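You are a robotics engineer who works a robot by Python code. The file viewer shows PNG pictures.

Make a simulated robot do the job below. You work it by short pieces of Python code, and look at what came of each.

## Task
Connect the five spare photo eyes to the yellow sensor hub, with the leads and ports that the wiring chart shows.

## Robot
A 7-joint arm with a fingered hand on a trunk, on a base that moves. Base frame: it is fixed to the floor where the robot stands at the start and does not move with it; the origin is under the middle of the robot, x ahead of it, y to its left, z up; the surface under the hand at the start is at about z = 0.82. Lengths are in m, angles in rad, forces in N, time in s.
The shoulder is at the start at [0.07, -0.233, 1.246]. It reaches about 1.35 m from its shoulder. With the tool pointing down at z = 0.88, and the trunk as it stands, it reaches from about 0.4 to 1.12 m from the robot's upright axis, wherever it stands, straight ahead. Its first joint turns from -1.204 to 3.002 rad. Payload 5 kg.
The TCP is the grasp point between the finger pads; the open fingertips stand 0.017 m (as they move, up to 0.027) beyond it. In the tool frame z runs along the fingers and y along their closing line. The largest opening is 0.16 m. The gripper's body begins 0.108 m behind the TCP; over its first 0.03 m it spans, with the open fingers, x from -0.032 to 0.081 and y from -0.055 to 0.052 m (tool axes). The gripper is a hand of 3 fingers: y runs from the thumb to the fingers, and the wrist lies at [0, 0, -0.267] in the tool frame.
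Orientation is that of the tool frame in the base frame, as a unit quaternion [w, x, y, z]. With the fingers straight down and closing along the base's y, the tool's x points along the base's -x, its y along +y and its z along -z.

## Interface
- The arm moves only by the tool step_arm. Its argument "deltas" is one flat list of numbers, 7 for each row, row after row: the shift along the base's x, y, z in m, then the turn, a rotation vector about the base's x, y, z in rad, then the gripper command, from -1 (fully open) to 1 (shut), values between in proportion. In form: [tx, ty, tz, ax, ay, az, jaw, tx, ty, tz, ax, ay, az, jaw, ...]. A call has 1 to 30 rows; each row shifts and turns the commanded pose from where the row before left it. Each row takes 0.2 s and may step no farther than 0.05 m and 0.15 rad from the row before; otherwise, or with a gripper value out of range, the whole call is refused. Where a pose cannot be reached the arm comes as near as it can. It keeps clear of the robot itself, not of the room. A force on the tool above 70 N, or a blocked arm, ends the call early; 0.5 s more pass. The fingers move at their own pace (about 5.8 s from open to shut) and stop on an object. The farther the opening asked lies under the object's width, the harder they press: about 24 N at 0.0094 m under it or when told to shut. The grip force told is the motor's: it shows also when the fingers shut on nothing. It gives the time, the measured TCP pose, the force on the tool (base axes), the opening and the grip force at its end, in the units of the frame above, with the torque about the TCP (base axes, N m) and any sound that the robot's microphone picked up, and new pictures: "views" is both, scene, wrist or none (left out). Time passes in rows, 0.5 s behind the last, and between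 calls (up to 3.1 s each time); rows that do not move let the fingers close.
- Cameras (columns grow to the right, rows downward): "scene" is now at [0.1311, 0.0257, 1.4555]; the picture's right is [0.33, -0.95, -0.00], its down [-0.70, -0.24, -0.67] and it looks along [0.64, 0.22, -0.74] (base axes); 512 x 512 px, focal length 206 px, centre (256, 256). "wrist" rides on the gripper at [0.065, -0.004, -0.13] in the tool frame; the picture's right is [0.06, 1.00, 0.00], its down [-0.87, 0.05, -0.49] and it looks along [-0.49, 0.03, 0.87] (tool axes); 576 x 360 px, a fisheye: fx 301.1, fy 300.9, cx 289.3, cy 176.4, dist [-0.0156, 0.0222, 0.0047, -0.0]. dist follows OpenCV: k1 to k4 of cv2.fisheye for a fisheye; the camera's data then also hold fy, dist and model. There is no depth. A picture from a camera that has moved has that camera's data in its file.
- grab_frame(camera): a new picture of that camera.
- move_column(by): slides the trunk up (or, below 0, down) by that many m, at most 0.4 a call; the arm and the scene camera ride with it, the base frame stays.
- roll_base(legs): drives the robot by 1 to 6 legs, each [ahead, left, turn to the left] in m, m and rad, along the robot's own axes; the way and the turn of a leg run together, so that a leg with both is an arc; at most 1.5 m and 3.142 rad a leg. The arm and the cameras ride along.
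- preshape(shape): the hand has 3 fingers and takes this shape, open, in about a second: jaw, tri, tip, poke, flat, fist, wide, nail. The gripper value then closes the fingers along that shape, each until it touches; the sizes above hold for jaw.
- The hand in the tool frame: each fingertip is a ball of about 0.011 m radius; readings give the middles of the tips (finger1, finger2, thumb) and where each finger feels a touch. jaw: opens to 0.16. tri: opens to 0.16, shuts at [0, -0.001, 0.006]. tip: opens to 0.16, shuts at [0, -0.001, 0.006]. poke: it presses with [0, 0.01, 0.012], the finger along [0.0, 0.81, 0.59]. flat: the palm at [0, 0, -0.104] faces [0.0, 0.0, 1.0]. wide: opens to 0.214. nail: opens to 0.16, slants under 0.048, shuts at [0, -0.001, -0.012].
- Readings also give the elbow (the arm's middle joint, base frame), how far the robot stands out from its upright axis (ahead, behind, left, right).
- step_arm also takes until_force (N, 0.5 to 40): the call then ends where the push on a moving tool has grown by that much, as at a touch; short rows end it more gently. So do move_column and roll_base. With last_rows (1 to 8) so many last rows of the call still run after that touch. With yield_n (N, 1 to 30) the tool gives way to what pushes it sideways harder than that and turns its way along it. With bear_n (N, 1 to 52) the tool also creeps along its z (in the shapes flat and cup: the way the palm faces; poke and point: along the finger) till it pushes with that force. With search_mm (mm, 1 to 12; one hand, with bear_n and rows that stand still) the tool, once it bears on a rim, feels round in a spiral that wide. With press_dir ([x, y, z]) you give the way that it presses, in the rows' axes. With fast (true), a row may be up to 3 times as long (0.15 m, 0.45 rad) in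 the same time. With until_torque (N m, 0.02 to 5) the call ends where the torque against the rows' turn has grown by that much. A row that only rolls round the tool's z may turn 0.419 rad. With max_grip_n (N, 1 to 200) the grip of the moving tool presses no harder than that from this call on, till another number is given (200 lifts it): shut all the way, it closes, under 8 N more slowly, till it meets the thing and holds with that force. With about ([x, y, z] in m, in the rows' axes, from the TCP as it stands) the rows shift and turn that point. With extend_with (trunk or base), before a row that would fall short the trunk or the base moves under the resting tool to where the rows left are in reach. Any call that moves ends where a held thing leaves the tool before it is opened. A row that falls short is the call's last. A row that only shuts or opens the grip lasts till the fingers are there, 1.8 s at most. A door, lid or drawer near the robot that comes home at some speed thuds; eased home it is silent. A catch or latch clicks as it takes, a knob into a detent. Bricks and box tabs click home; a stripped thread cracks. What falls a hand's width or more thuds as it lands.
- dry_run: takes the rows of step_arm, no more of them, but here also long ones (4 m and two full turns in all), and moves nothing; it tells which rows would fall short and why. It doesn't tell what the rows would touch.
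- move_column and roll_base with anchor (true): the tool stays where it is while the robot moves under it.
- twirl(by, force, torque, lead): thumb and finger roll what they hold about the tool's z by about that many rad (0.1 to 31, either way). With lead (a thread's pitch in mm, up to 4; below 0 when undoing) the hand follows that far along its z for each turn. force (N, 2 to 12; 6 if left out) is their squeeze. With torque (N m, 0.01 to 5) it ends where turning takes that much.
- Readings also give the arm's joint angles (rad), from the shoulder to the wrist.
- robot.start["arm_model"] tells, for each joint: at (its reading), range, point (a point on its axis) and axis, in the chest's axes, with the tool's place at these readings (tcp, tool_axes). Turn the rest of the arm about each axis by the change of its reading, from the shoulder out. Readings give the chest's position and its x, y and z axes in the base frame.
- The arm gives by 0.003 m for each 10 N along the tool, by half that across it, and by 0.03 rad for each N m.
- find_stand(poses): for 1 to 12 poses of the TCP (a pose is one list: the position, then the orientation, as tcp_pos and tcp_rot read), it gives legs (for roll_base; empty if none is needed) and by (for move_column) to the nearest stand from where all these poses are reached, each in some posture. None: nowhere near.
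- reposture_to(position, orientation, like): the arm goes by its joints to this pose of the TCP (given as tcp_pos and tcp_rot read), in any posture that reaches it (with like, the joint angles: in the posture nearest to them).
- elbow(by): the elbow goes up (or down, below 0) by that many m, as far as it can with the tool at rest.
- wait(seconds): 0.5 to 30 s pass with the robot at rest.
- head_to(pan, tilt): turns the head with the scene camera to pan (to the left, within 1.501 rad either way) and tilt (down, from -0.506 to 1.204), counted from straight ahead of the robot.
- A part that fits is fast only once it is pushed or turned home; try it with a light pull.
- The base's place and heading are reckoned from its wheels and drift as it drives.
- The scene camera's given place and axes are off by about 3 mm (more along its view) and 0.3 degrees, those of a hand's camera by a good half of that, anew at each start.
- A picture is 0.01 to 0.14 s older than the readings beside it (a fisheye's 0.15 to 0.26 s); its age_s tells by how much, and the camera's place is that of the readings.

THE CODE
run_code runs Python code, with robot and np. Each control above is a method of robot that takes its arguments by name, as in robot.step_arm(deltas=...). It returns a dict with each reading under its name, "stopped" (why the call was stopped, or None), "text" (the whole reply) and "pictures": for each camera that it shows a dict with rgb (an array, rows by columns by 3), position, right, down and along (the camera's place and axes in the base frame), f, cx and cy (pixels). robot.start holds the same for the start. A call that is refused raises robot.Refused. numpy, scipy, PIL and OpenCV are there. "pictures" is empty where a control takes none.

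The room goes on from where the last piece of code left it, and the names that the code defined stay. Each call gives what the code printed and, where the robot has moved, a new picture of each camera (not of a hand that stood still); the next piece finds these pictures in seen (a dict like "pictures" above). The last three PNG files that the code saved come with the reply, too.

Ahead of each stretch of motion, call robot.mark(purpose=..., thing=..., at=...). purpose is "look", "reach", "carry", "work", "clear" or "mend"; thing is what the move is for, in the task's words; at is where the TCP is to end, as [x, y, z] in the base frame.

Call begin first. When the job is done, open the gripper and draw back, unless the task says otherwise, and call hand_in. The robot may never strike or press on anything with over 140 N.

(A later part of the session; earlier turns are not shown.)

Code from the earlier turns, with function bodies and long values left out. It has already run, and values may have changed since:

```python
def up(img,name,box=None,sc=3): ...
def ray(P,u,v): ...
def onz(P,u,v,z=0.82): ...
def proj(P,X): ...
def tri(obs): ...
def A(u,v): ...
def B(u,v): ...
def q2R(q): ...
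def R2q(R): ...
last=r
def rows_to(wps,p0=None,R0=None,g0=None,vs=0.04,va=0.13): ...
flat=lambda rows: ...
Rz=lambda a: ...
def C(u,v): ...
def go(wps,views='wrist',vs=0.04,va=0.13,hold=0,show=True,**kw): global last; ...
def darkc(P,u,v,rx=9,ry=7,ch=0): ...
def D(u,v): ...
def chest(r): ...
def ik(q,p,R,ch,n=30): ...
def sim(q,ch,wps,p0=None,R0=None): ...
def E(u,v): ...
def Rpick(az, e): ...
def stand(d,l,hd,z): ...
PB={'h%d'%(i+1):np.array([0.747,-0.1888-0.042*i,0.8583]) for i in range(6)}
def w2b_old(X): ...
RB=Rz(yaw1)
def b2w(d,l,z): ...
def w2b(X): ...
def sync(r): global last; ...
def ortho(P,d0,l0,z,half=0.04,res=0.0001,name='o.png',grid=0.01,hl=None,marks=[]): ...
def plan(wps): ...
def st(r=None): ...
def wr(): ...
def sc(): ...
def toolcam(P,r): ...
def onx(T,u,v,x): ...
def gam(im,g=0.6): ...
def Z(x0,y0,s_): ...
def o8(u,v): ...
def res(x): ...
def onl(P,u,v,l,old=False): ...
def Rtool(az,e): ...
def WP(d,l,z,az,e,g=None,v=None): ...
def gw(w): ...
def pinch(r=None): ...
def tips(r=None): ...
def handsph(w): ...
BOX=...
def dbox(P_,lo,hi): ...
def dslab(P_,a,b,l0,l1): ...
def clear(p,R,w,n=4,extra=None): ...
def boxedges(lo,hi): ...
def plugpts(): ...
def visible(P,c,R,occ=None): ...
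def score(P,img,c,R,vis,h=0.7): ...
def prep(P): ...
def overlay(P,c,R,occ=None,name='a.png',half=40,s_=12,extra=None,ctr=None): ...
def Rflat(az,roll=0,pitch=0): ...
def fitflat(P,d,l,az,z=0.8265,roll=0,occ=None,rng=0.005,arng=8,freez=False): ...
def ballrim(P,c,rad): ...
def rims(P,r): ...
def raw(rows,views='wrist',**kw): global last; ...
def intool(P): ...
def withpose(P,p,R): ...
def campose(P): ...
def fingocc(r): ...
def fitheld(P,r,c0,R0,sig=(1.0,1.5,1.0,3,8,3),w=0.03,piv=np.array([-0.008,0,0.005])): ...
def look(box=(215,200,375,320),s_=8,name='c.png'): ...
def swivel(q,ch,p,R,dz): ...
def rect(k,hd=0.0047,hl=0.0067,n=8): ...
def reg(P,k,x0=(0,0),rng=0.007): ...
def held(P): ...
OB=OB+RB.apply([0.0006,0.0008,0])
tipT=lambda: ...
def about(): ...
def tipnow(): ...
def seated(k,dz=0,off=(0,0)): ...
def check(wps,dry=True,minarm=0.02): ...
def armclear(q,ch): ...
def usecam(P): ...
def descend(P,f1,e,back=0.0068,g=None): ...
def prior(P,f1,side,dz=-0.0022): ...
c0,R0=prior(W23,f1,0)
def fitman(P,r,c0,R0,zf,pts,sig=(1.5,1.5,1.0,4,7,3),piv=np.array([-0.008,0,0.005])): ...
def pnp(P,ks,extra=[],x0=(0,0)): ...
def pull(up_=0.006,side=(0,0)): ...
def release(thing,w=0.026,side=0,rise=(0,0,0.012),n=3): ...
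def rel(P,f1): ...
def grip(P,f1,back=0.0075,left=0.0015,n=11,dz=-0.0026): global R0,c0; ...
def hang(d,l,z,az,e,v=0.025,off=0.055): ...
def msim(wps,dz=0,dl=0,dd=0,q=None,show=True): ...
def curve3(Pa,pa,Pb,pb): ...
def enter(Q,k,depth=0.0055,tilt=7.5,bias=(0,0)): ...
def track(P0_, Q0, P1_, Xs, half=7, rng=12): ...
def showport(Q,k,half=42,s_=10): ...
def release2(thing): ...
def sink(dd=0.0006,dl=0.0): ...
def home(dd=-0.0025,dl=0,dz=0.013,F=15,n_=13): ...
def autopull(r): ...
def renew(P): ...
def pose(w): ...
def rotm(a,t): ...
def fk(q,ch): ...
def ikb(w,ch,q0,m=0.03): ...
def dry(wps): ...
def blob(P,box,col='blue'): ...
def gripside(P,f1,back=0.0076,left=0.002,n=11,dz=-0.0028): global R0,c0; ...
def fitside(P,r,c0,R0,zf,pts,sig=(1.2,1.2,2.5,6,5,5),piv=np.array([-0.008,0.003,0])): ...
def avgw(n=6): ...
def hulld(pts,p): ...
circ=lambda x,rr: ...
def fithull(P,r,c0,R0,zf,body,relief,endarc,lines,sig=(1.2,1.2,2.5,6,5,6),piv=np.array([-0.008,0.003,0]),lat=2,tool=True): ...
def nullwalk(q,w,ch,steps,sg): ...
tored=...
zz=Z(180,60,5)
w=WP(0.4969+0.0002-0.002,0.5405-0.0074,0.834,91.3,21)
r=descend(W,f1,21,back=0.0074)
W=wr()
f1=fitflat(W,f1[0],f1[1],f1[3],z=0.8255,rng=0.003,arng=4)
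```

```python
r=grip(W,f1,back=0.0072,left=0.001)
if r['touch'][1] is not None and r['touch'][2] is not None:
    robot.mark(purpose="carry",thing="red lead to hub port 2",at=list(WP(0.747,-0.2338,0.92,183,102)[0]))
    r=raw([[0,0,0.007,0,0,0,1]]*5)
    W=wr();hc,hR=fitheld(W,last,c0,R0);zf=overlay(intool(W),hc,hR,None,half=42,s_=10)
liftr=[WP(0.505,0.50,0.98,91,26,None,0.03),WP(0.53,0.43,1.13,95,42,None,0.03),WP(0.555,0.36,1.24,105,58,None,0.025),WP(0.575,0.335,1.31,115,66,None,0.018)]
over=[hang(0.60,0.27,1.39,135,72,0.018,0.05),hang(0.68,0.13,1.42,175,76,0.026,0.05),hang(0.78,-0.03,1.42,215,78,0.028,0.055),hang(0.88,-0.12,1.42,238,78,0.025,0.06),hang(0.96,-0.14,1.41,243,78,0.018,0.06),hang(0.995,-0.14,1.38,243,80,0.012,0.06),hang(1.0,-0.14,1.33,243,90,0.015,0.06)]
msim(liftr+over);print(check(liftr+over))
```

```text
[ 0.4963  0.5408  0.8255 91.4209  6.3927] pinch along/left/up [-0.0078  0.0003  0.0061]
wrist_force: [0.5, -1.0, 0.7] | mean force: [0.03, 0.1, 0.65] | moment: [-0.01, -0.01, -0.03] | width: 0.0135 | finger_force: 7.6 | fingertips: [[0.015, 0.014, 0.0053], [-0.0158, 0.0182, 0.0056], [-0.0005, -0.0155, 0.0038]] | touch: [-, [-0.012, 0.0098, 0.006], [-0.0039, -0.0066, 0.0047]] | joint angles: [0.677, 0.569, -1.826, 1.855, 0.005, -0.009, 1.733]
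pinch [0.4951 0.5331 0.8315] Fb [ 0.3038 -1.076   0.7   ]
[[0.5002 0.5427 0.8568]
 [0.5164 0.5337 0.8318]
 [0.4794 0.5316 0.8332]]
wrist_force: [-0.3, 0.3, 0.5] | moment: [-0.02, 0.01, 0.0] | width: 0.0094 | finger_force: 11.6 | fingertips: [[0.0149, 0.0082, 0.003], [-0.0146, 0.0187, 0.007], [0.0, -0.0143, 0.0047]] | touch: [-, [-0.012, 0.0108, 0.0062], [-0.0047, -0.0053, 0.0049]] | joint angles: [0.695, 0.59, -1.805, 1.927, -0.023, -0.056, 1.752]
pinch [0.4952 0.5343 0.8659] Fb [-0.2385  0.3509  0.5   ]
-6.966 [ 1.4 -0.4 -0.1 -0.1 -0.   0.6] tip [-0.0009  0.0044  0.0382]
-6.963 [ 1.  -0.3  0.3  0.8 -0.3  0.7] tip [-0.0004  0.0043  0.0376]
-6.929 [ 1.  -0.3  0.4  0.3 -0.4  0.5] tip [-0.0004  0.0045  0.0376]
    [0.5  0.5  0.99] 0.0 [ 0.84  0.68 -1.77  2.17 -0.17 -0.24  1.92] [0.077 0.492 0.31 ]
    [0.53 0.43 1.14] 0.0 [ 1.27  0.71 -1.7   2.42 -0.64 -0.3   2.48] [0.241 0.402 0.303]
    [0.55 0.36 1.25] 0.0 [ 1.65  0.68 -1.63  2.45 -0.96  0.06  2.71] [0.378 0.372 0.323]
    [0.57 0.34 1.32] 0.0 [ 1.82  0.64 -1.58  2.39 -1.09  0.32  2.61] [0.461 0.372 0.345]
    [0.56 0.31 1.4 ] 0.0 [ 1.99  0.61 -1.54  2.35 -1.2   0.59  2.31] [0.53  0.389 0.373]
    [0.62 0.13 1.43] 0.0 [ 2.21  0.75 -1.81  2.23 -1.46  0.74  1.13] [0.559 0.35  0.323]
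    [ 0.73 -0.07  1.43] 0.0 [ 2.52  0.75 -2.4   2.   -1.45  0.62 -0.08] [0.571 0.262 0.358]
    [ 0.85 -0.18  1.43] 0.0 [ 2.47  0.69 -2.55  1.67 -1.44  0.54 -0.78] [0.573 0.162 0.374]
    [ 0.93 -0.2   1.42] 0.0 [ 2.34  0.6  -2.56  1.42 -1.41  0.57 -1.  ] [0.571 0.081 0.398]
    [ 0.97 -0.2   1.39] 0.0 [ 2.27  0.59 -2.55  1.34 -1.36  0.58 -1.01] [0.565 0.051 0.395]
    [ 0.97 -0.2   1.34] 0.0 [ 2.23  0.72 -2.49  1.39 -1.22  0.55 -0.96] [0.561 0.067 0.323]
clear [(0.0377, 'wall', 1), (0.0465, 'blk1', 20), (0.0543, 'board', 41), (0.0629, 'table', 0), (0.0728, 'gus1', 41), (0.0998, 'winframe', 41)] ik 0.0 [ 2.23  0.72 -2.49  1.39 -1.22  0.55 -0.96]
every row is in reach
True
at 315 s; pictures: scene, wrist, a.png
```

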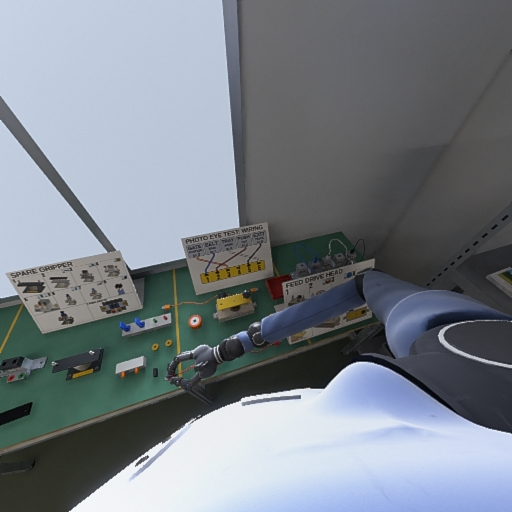

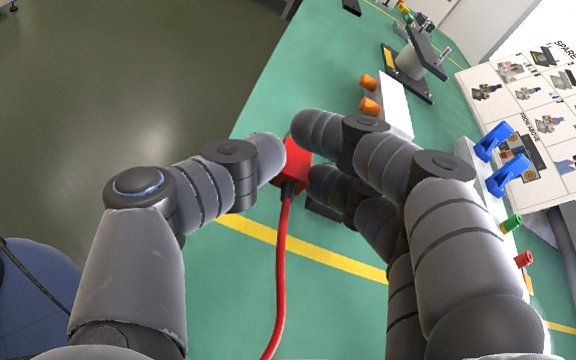

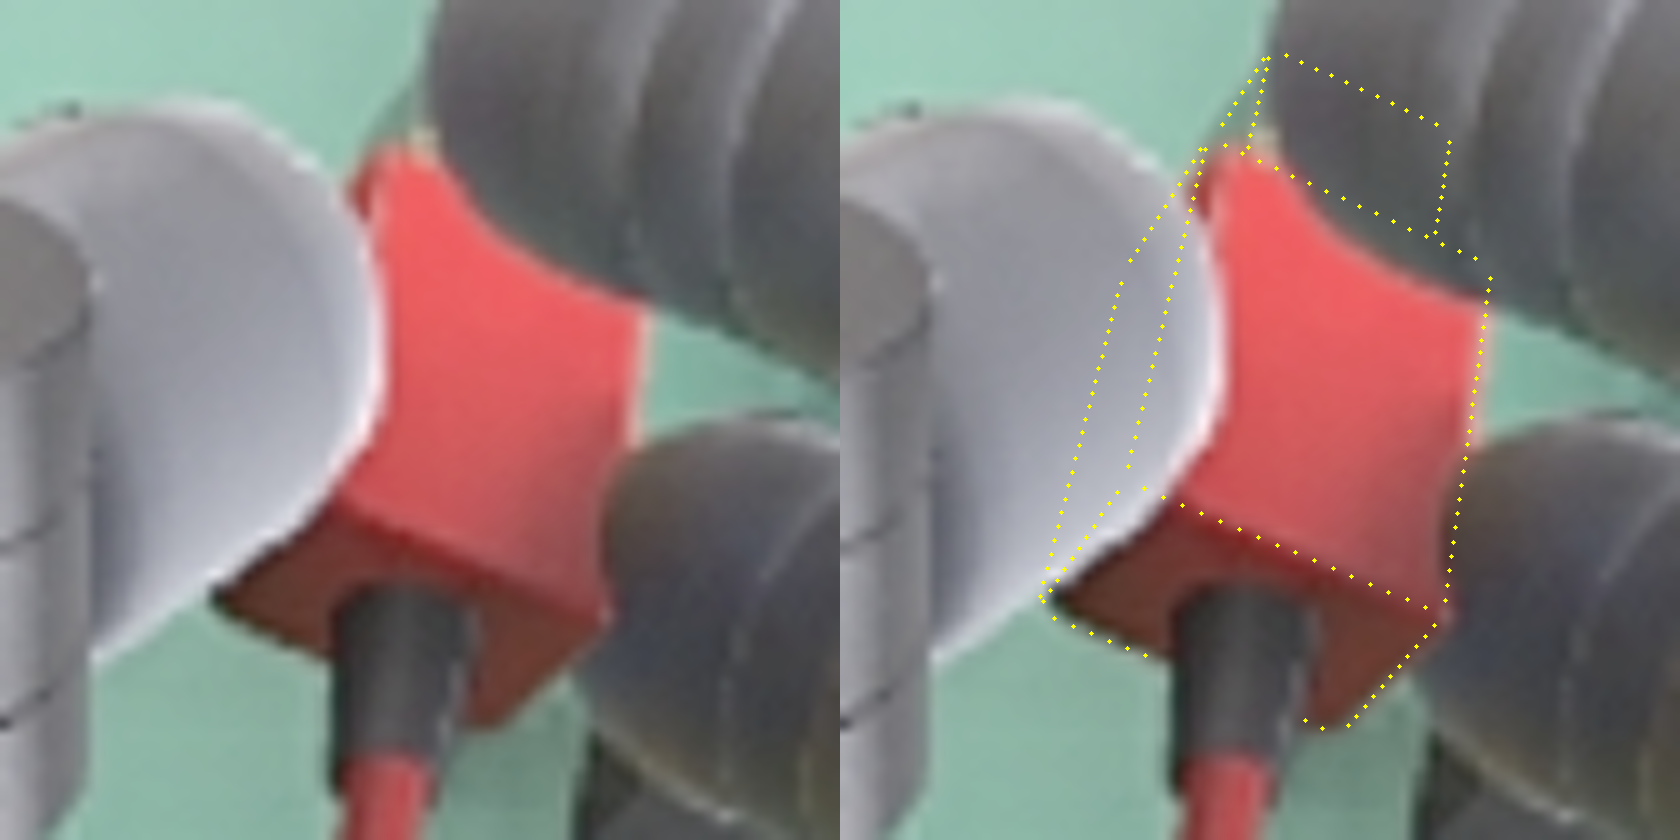

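```python
over=over[:5]+[hang(0.99,-0.14,1.385,243,80,0.01,0.06)]
rows,_,_,_=rows_to(liftr+over[:1],va=0.12);rows2,_,_,_=rows_to(liftr+over,va=0.12);print(len(rows),len(rows2))
if check(liftr+over):
    r=go(liftr+over[:1],va=0.12,views='none')
    S=look((130,150,330,400),5,'b.png')
    if not r['stopped'] and check(over[1:]):
        r=go(over[1:],va=0.12)
S=look((230,100,390,300),6)
W=wr();up(gam(W['rgb']),'w.png',(0,0,576,360),2.5)
```

```text
26 59
clear [(0.0432, 'wall', 1), (0.0465, 'blk1', 20), (0.0543, 'board', 41), (0.0629, 'table', 0), (0.0728, 'gus1', 41), (0.103, 'winframe', 41)] ik 0.0 [ 2.28  0.59 -2.55  1.35 -1.37  0.58 -1.01]
every row is in reach
stop: None | tcp [0.4969 0.4121 1.3969] err [-0.0016 -0.002  -0.0007] rerr [ 0.0025 -0.0011  0.0024] F [-0.7, -0.3, -0.6] M [0.02, 0.0, -0.01] w 0.008 ff 10.8 q [2.002, 0.611, -1.545, 2.37, -1.189, 0.59, 2.32]
    ['fingertips: [[0.015, 0.0078, 0.0038], [-0.0156, 0.0168, 0.0074], [0.0, -0.0143, 0.0047]]', 'touch: [-, [-0.0121, 0.01, 0.0053], [-0.004, -0.0056, 0.0049]]', 'elbow: [0.6577, -0.0803, 1.7461]', "joints allow a turn about the tool's z of: [0.698, -5.236]"]
clear [(0.0432, 'wall', 1), (0.1032, 'winframe', 41), (0.3181, 'board', 0), (0.3193, 'rack', 42), (0.3354, 'chart', 20), (0.3975, 'gus1', 0)] ik 0.0 [ 2.29  0.59 -2.55  1.36 -1.36  0.58 -1.  ]
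every row is in reach
stop: None | tcp [ 0.9907 -0.0091  1.392 ] err [0.0023 0.0009 0.0002] rerr [-0.0029  0.0004 -0.0049] F [-0.1, -0.2, 0.3] M [-0.03, 0.0, 0.0] w 0.0084 ff 10.8 q [2.3, 0.593, -2.555, 1.37, -1.368, 0.576, -0.991]
    ['fingertips: [[0.015, 0.0078, 0.0038], [-0.0148, 0.0172, 0.0063], [-0.0007, -0.0147, 0.0043]]', 'touch: [-, [-0.012, 0.0098, 0.0058], [-0.0039, -0.0063, 0.0043]]', 'elbow: [0.5997, -0.0942, 1.8361]', "joints allow a turn about the tool's z of: [4.014, -1.92]"]
at 331 s; pictures: scene, wrist, b.png, c.png, w.png
```

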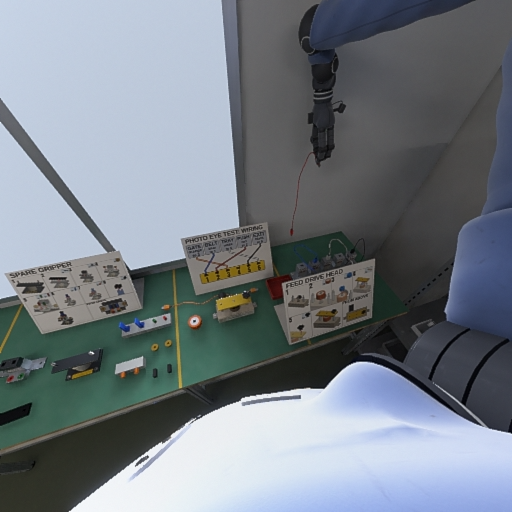

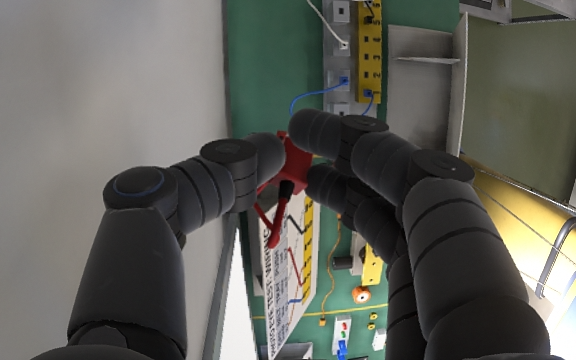

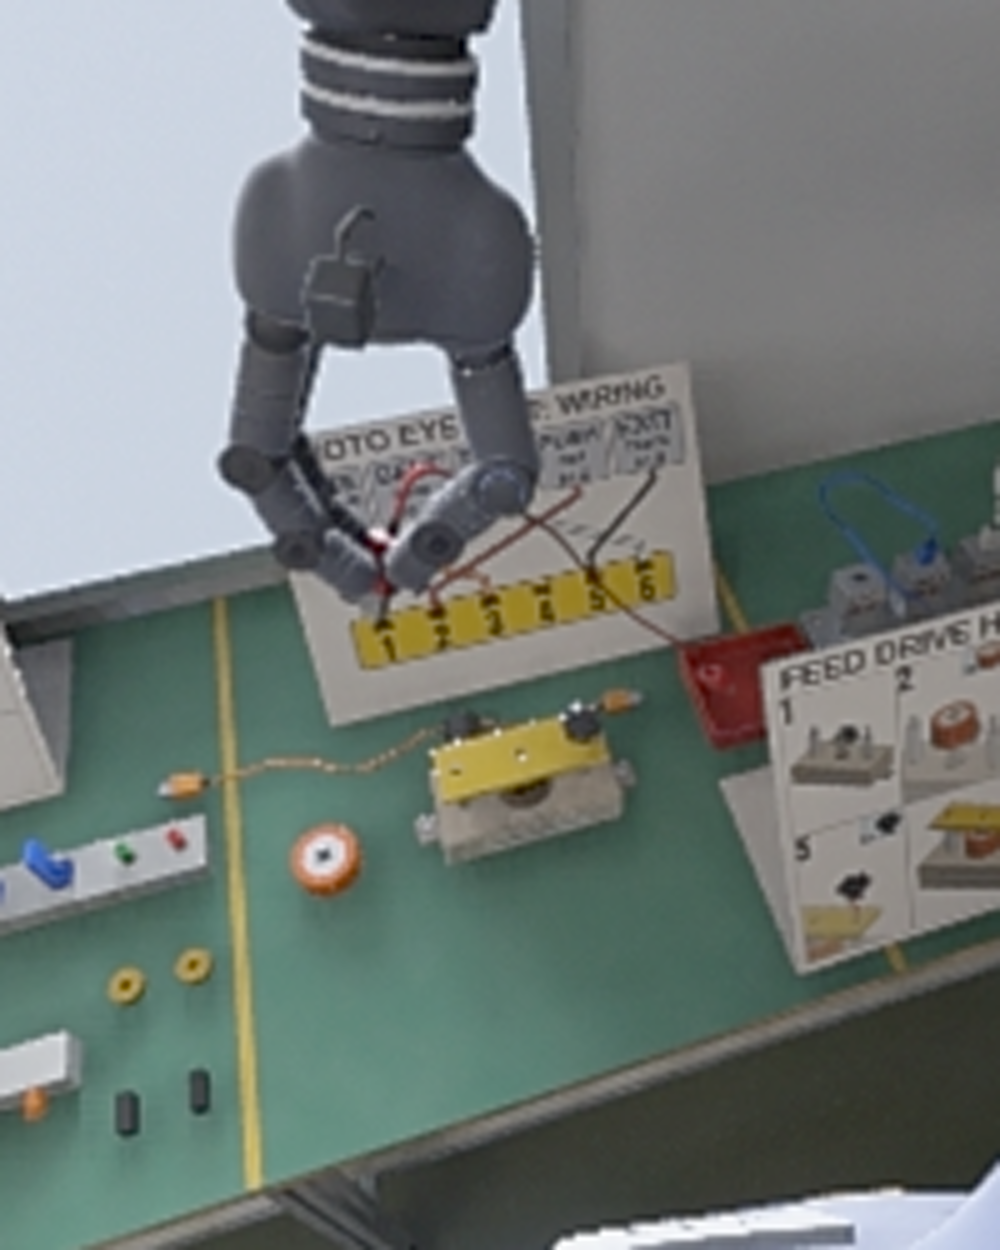

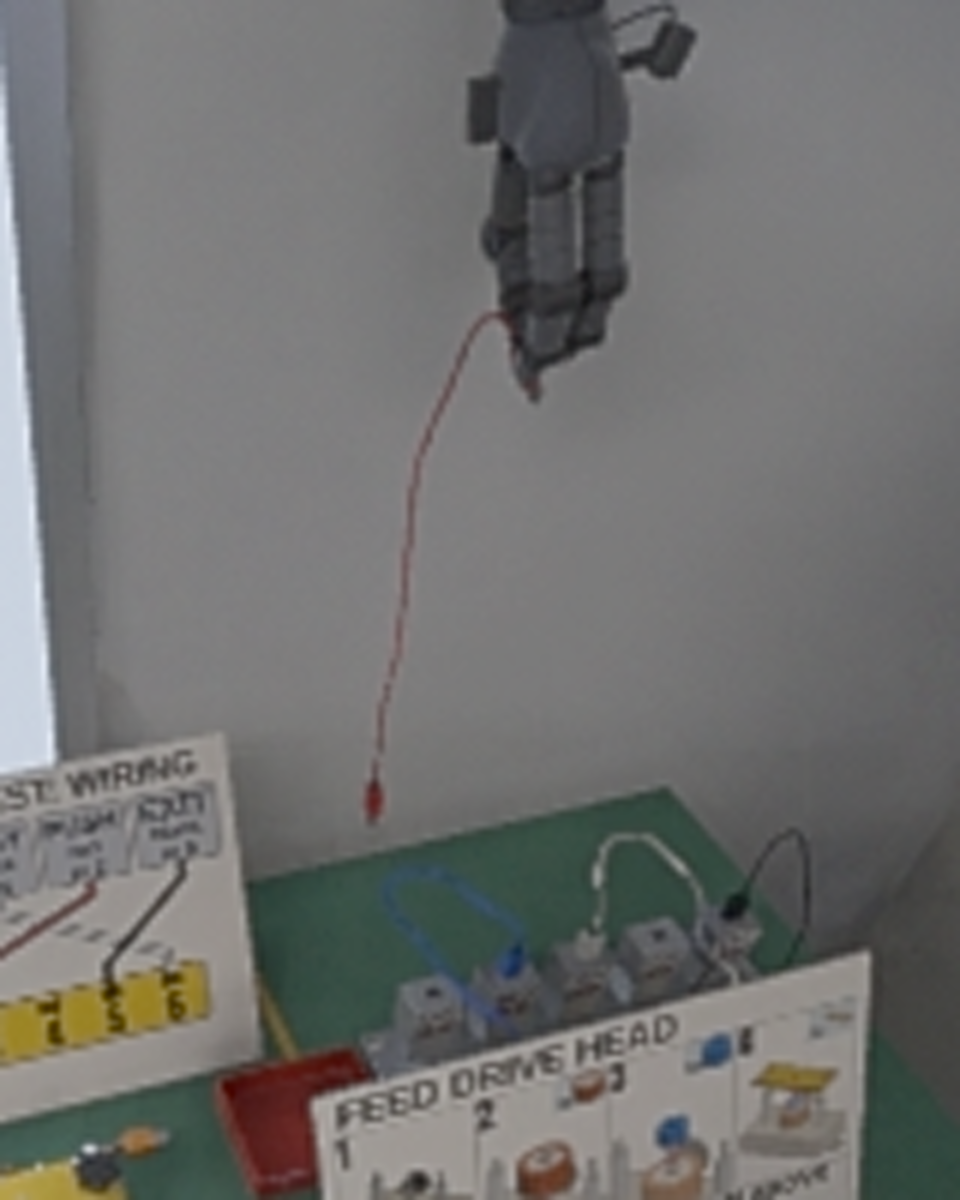

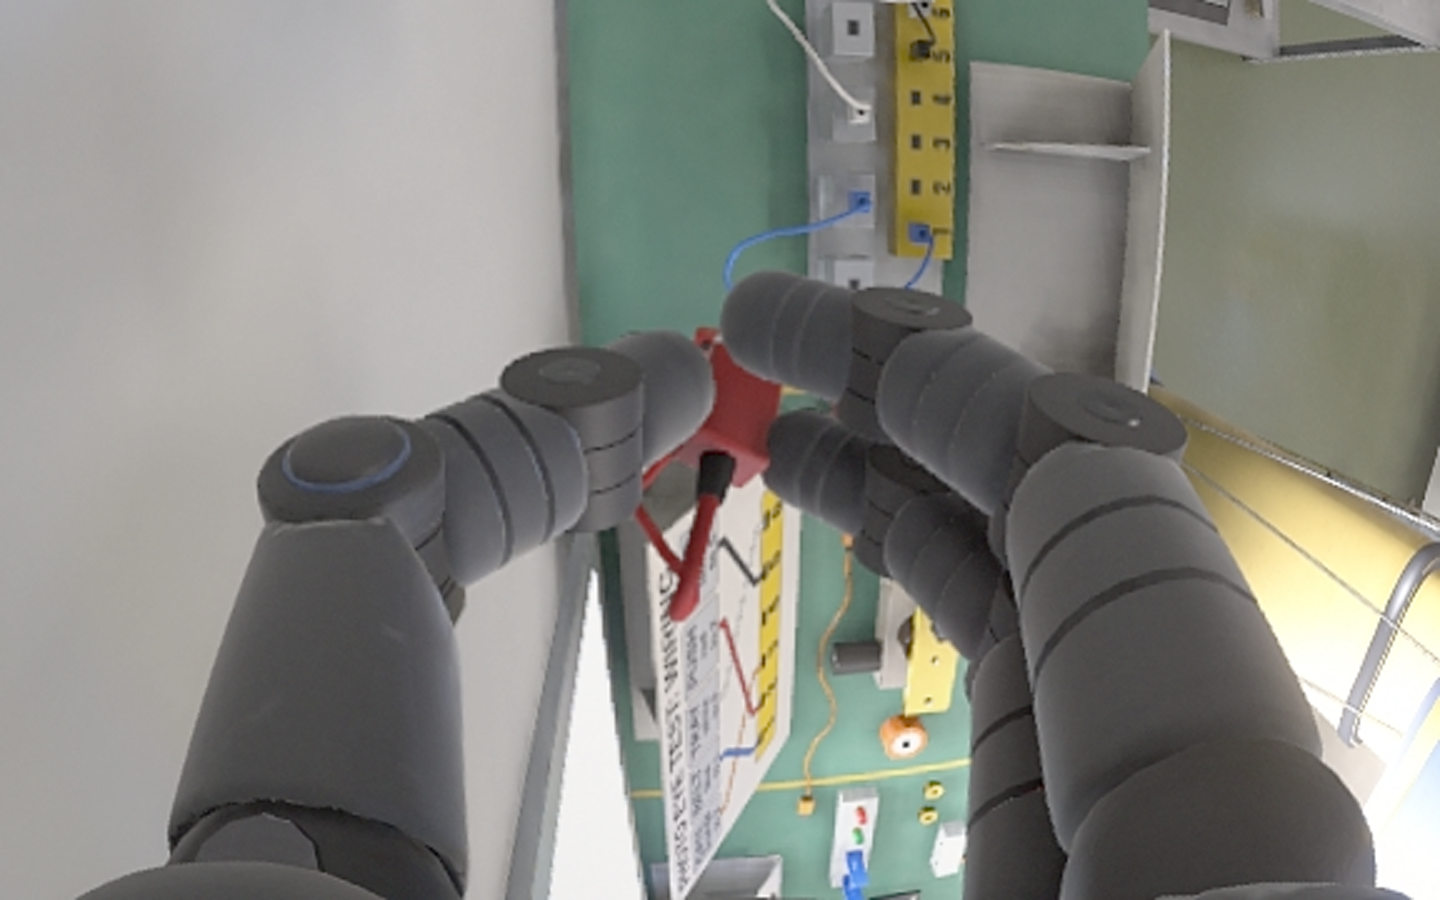

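```python
X=tri([(W,*B(708,340)),(S,230+373/6-0.5,100+800/6-0.5)]);print(w2b(X[0]),X[1],pinch())
W=wr();S=sc();b=blob(S,(280,215,305,243),'red');print(b)
up(gam(W['rgb']),'w.png',(240,90,330,170),10)
```

```text
[ 0.949  -0.1258  1.018 ] [0.003, 0.003] [ 0.9652 -0.193   1.3852]
(np.int64(290), np.int64(228))
at 334 s; pictures: w.png
```

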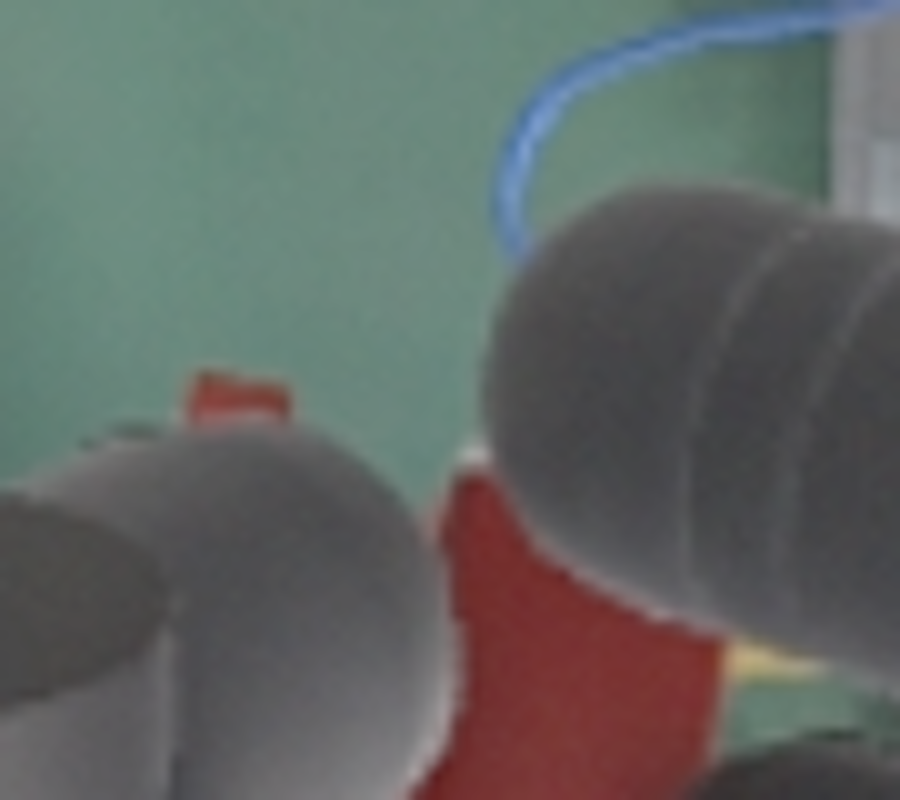

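```python
X=tri([(W,263.5,132.5),(S,*b)]);print(w2b(X[0]),X[1])
if w2b(X[0])[0]>0.965:
    r=robot.move_column(by=-0.09);sync(r);st()
    lay=[WP(0.966,-0.19,1.23,243,88,None,0.018),WP(0.966,-0.19,1.203,243,90,None,0.009),WP(0.967,-0.25,1.19,246,90,None,0.018),WP(0.967,-0.335,1.135,246,90,None,0.025),WP(0.935,-0.325,1.075,232,92,None,0.025)]
    toh=[WP(0.84,-0.275,1.045,202,98,None,0.025),WP(0.765,-0.262,0.985,186,101,None,0.022),WP(0.749,-0.245,0.94,183,102,None,0.015),WP(0.747,-0.2338,0.92,183,102,None,0.01)]
    msim(lay+toh)
    if check(lay+toh):
        r=go(lay+toh,va=0.1,hold=1);st()
        W=avgw(3);hc,hR=fitheld(W,last,hc,hR);zf=overlay(intool(W),hc,hR,None,half=42,s_=10);up(gam(W['rgb']),'w.png',(0,0,576,360),2.5)
S=look((250,170,390,290),8)
```

```text
[ 0.9833 -0.1323  1.0199] [0.0043, 0.0043]
bench tcp [ 0.9647 -0.1988  1.303 ] elbow [ 0.5653 -0.2142  1.744 ] chest z 1.4519
    [ 0.96 -0.2   1.24] 0.0 [ 2.23  0.71 -2.5   1.42 -1.23  0.52 -0.93] [0.485 0.07  0.294]
    [ 0.96 -0.2   1.21] 0.0 [ 2.2   0.74 -2.48  1.44 -1.18  0.5  -0.91] [0.462 0.074 0.277]
    [ 0.97 -0.26  1.2 ] 0.0 [ 2.2   0.77 -2.54  1.37 -1.17  0.52 -1.06] [0.453 0.073 0.263]
    [ 0.97 -0.34  1.14] 0.0 [ 2.11  0.82 -2.56  1.23 -1.13  0.52 -1.2 ] [0.413 0.073 0.237]
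    [ 0.93 -0.33  1.08] 0.0 [ 2.06  0.92 -2.49  1.36 -1.09  0.4  -0.91] [0.343 0.112 0.198]
    [ 0.83 -0.28  1.05] 0.0 [ 2.11  1.18 -2.4   1.74 -1.08  0.12 -0.26] [0.232 0.24  0.123]
    [ 0.76 -0.26  0.99] 0.0 [ 2.07  1.33 -2.43  1.94 -1.02 -0.11  0.05] [0.132 0.332 0.094]
    [ 0.74 -0.25  0.94] 0.0 [ 2.    1.32 -2.45  1.97 -0.92 -0.19  0.12] [0.081 0.353 0.095]
    [ 0.74 -0.24  0.92] 0.0 [ 1.96  1.29 -2.46  1.98 -0.87 -0.21  0.13] [0.062 0.353 0.099]
clear [(0.0008, 'board', 33), (0.0283, 'plugh1', 20), (0.0307, 'gus2', 33), (0.0406, 'wall', 1), (0.0418, 'BELT', 0), (0.0422, 'TRAY', 0)] ik 0.0 [ 1.96  1.29 -2.46  1.98 -0.87 -0.21  0.13]
every row is in reach
at 336 s; pictures: scene, wrist, c.png
```

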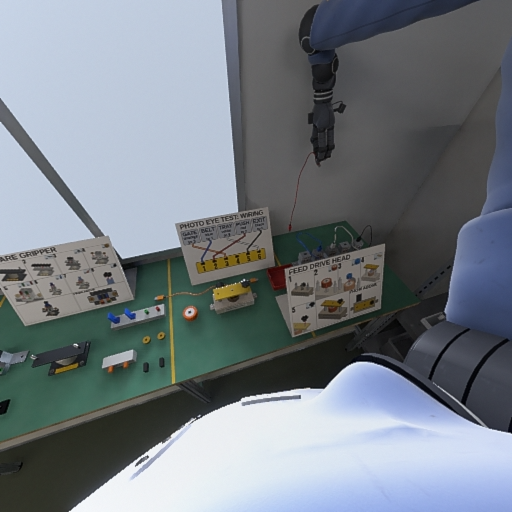

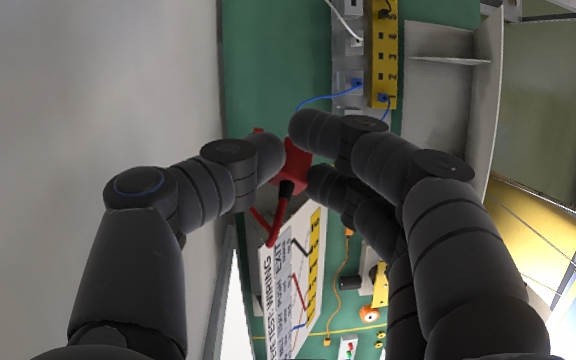

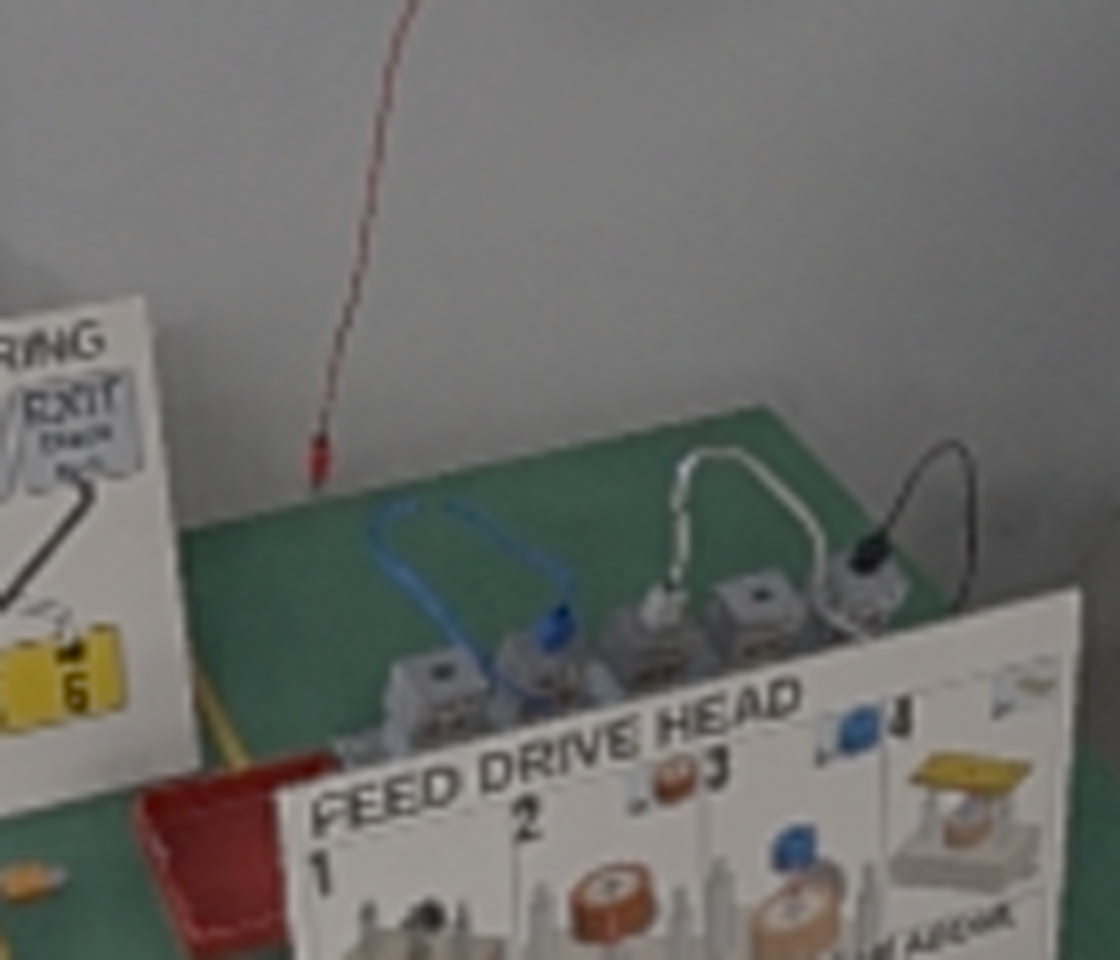

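```python
toh=[WP(0.84,-0.275,1.045,202,96,None,0.025),WP(0.768,-0.262,0.985,186,97,None,0.022),WP(0.753,-0.247,0.94,183,98,None,0.015),WP(0.748,-0.2345,0.918,183,101,None,0.01)]
for z,e,d_ in((0.918,101,0.748),(0.905,103.5,0.746),(0.893,103.5,0.745),(0.876,103.5,0.741)):
    w=WP(d_,-0.2338,z,183,e);print(z,clear(w[0],w[1],0.012,5))
if check(lay+toh):
    r=go(lay+toh,va=0.1,hold=1);st()
    W=avgw(3);hc,hR=fitheld(W,last,hc,hR);zf=overlay(intool(W),hc,hR,None,half=42,s_=10);up(gam(W['rgb']),'w.png',(0,0,576,360),2.5)
S=look((250,170,390,290),8)
```

```text
0.918 [(0.0122, 'board', 33), (0.0265, 'plugh1', 20), (0.0336, 'gus2', 33), (0.0403, 'BELT', 0), (0.0407, 'TRAY', 0)]
0.905 [(0.0138, 'board', 33), (0.0155, 'plugh1', 20), (0.0206, 'gus2', 33), (0.0287, 'hub', 10), (0.0397, 'BELT', 0)]
0.893 [(0.0067, 'plugh1', 20), (0.0117, 'board', 32), (0.0163, 'gus2', 33), (0.0167, 'hub', 10), (0.0384, 'TRAY', 1)]
0.876 [(-0.0006, 'plugh1', 20), (-0.0003, 'hub', 10), (0.0018, 'board', 32), (0.0076, 'gus2', 33), (0.038, 'table', 10)]
clear [(0.0103, 'board', 33), (0.0268, 'plugh1', 20), (0.0336, 'gus2', 33), (0.0404, 'BELT', 0), (0.0405, 'TRAY', 0), (0.0406, 'wall', 1)] ik 0.0 [ 1.95  1.28 -2.46  1.96 -0.88 -0.19  0.14]
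every row is in reach
stop: None | tcp [ 0.776  -0.0884  0.922 ] err [-0.0014 -0.001   0.0001] rerr [-0.0017 -0.0037  0.0017] F [-0.1, 0.2, -0.2] M [0.02, 0.04, 0.02] w 0.0084 ff 10.8 q [1.731, 1.339, -2.161, 1.969, -0.984, -0.236, 0.106]
    ['fingertips: [[0.015, 0.0078, 0.0038], [-0.0148, 0.0172, 0.0063], [-0.0007, -0.0147, 0.0043]]', 'touch: [-, [-0.0114, 0.0099, 0.0053], [-0.0037, -0.0062, 0.005]]', 'elbow: [0.4315, -0.3756, 1.4542]', "joints allow a turn about the tool's z of: [2.793, -3.142]"]
bench tcp [ 0.7379 -0.2374  0.922 ] elbow [ 0.3457 -0.455   1.4542] chest z 1.4502
-5.987 [ 0.4  0.2 -0.3  1.   0.1 -3. ] tip [-0.0016  0.0056  0.0386]
-5.801 [ 0.  -0.6 -0.1  1.6  1.1 -0.3] tip [-0.0018  0.0047  0.0384]
-5.749 [-0.1 -0.6  0.   1.4  0.7 -0.1] tip [-0.0015  0.0048  0.0382]
at 345 s; pictures: scene, wrist, a.png, w.png, c.png
```

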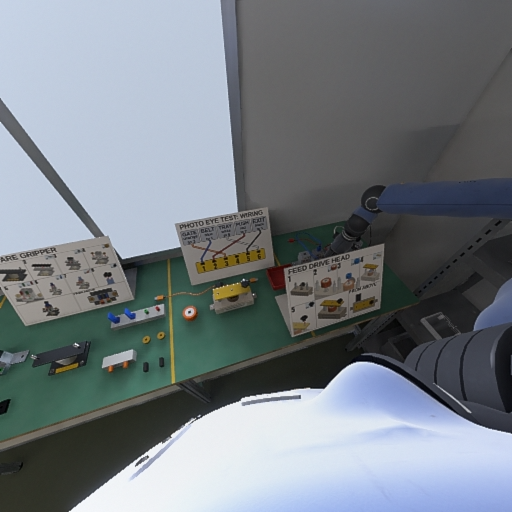

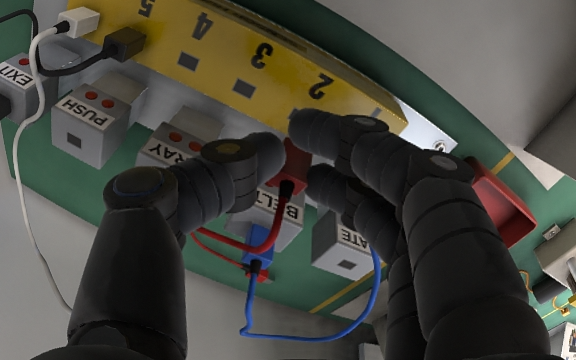

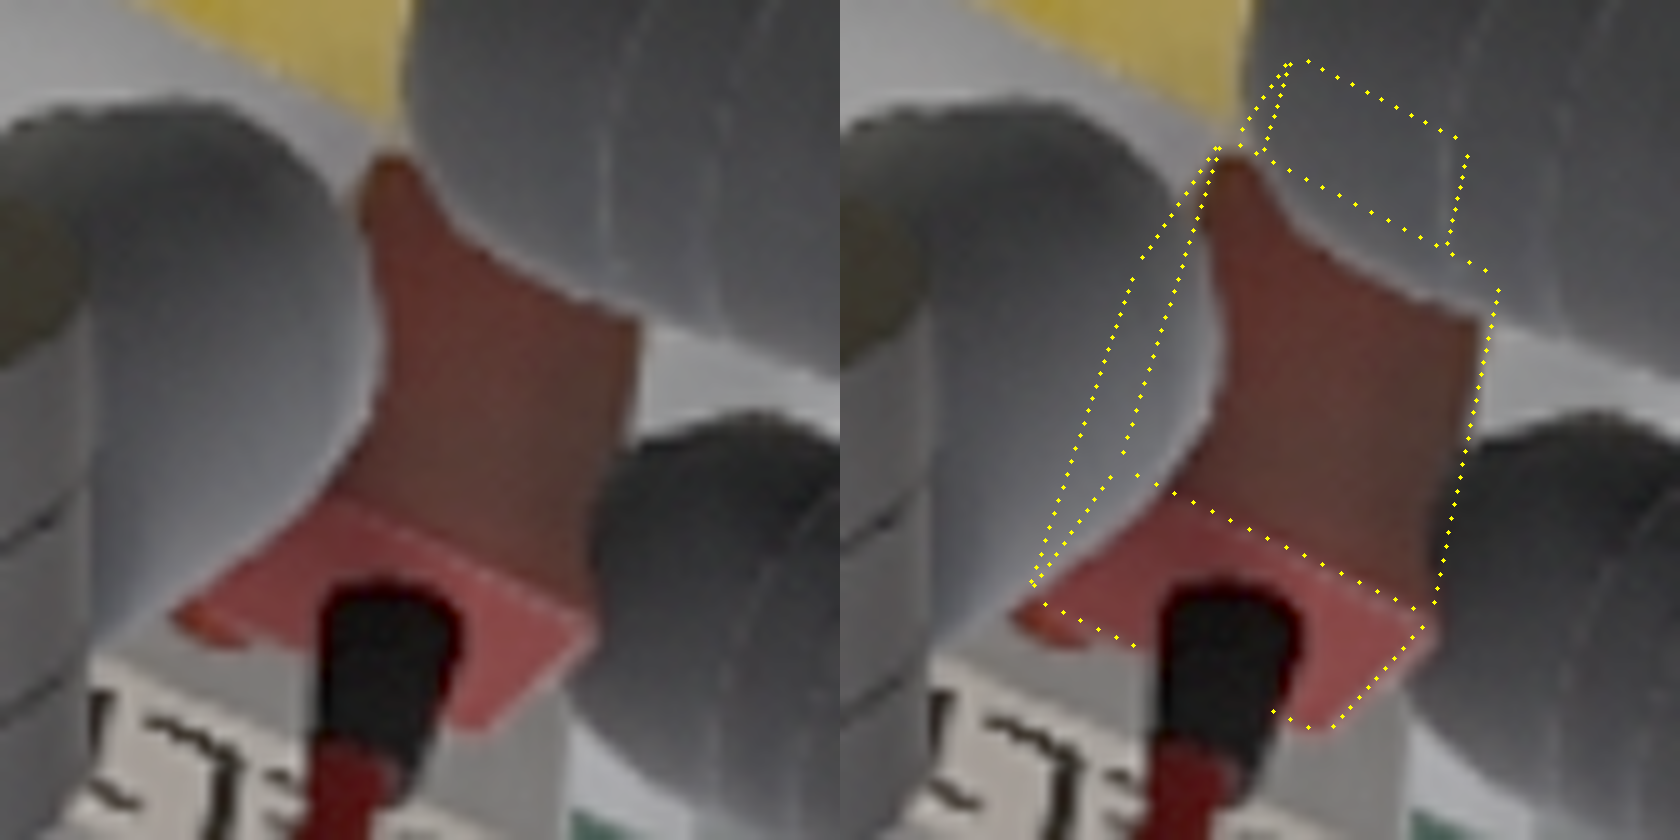

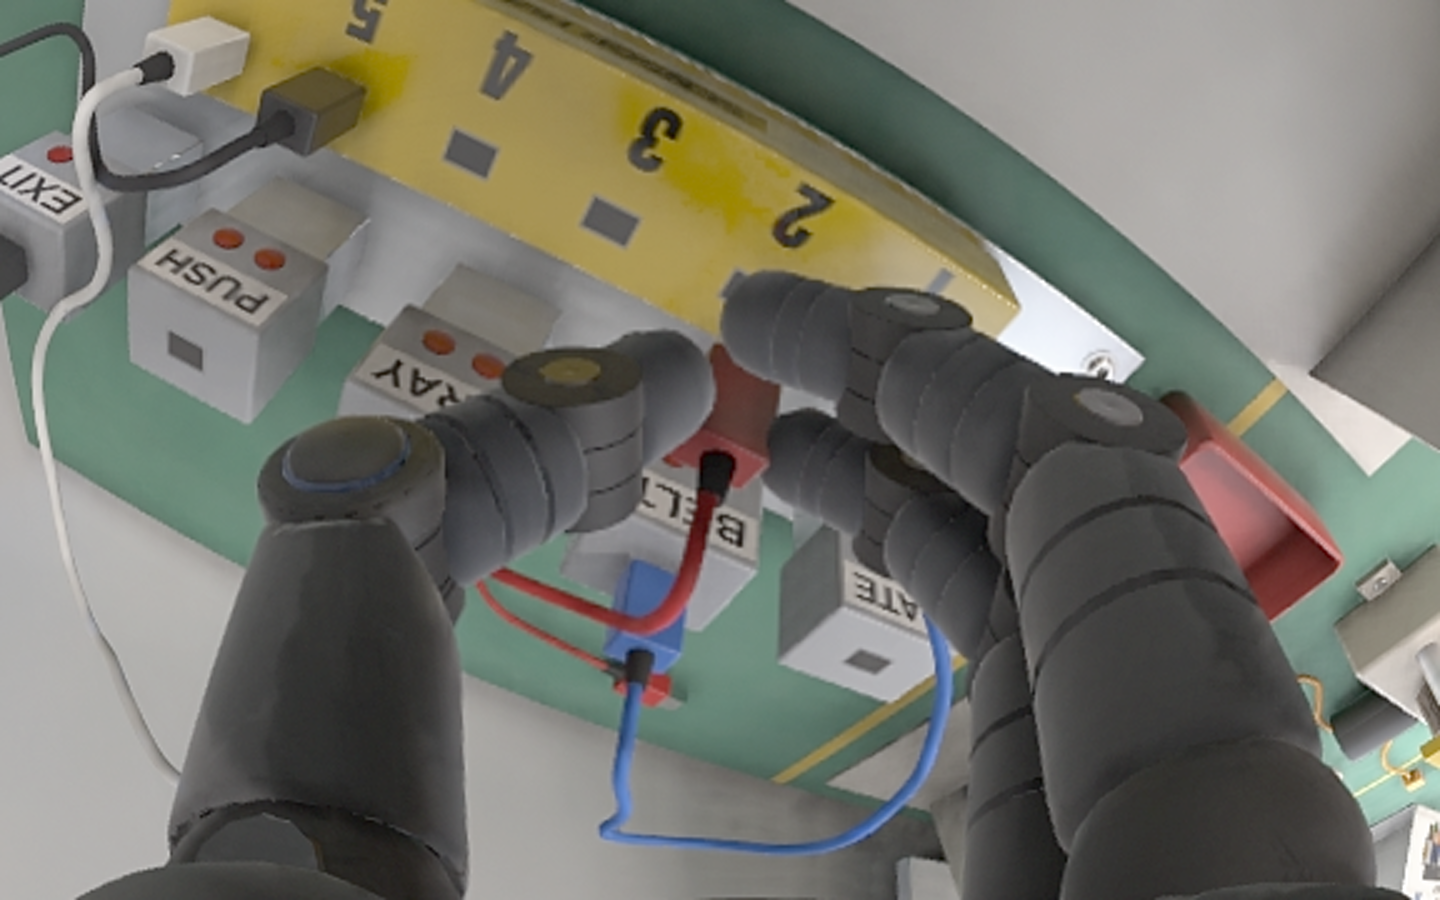

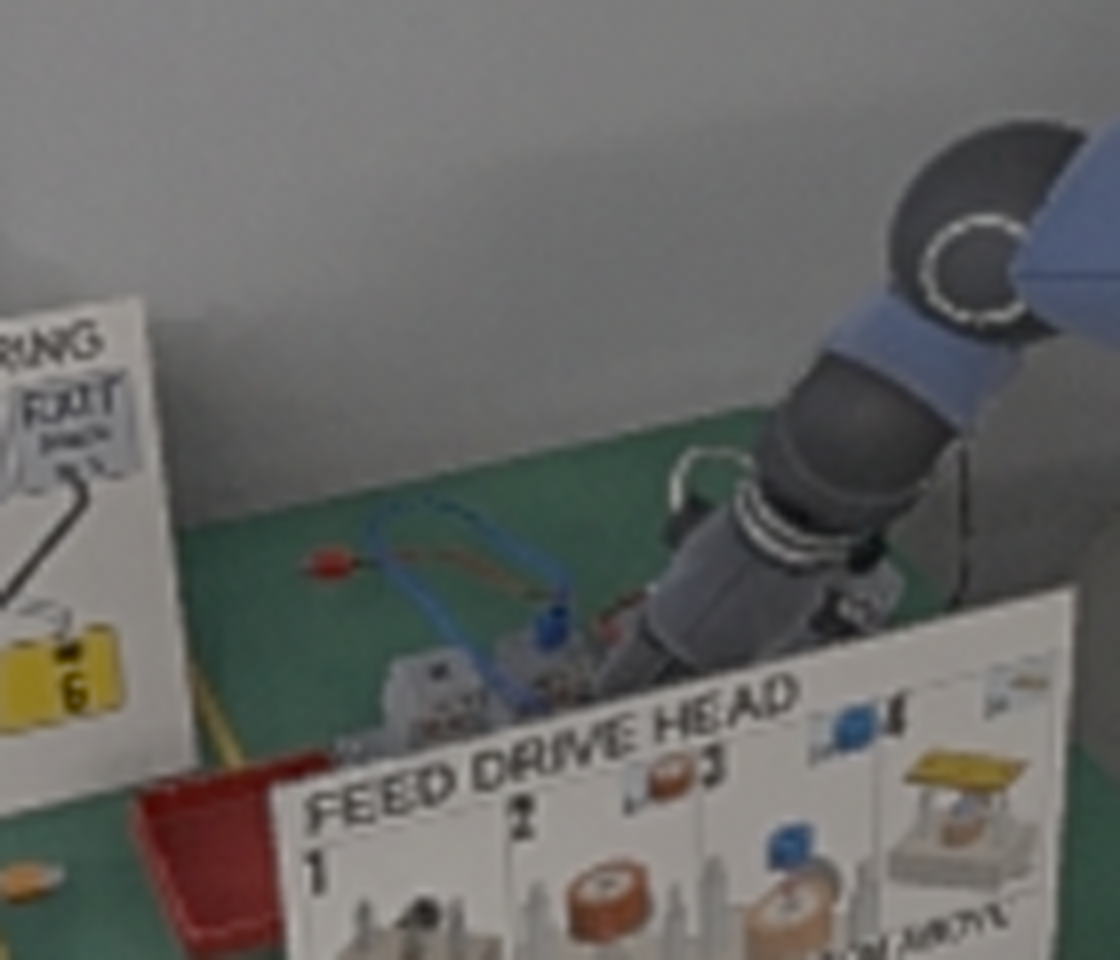

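```python
hcA,hRA=hc,hR
h1c,h1R=fitman(W,r,c0+R0.apply([0.001,0,0]),R0,zf,[('rbr',474,737),('ftl',382,146),('rtr',599,628),('rear',340,497),('rear',570,608),('right',642,330),('right',628,435),('axis',365,780),('rearb',305,655),('rearb',450,725)])
h2c,h2R=fithull(W,r,c0+R0.apply([0.001,0,0]),R0,zf,[(390,150),(368,170),(642,330),(628,435),(555,678),(500,724),(305,655),(450,726)],[(385,578),(440,595),(462,630),(330,595),(319,640),(316,700),(438,730)],[(355,738),(398,758)],[('rear',340,497),('rear',570,608)],sig=(1.5,1.5,1.0,4,6,3),piv=np.array([-0.008,0,0.005]),lat=1)
Q=pnp(W,['h3','h4','PUSH','GATE'],x0=(-0.0015,0))
for hc,hR in((hcA,hRA),(h1c,h1R),(h2c,h2R)):held(Q)
X_=np.concatenate([rect(k,n=14)[0] for k in('h2','h3','h4')]);p_,R__=campose(Q)
overlay(Q,p_+R__.apply(hc),R__*hR,None,half=65,s_=7,extra=RB.apply(X_)+OB,ctr=b2w(*(PB['h2']+[0,-0.012,0.03])))
```

```text
[ 0.9 -0.9 -0.8  4.7  1.3  0.3] tip [-0.0021  0.0041  0.039 ] res [ 0.8 -0.6  1.2  0.6 -0.7 -0.7  0.5 -0.2 -0.3  0.4  0.  -0.  -0.7 -0.2 -0.1]
[-0.7 -0.7  0.4  4.9  0.3 -0. ] [0.3 0.2 0.9] tip [-0.0011  0.0045  0.037 ] sd [0.0007 0.0003 0.0007] angsd [1.2 0.7 0.4] res [ 0.5  1.1 -1.1 -0.5 -0.1  0.6 -0.4  0.3  0.3 -0.7 -0.4 -0.2  0.3  0.8 -0.   1.3  1.1 -0.  -0.4  0.8]
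  h3 [-0.     -0.0015  7.0871]
  h4 [ 0.0001 -0.0018  7.0863]
  PUSH [ 0.0008 -0.0023  6.3896]
  GATE [-0.0007 -0.0009  6.2374]
cam shift [ 0.0006  0.0013 -0.0008] rot [ 0.0023  0.0008 -0.0018] res [ 0.1 -0.2  0.1 -0.2  0.2  0.1 -0.3  0.3]
tip [ 0.7459 -0.2301  0.8819] axis [-0.1718  0.0274 -0.9848] wide [ 0.0287 -0.999  -0.0328]
tip [ 0.747  -0.2312  0.8818] axis [-0.1488 -0.0183 -0.9887] wide [-0.0292 -0.9993  0.0229]
tip [ 0.7456 -0.2313  0.8835] axis [-0.1653 -0.0137 -0.9861] wide [-0.0339 -0.9992  0.0196]
at 345 s; pictures: a.png
```

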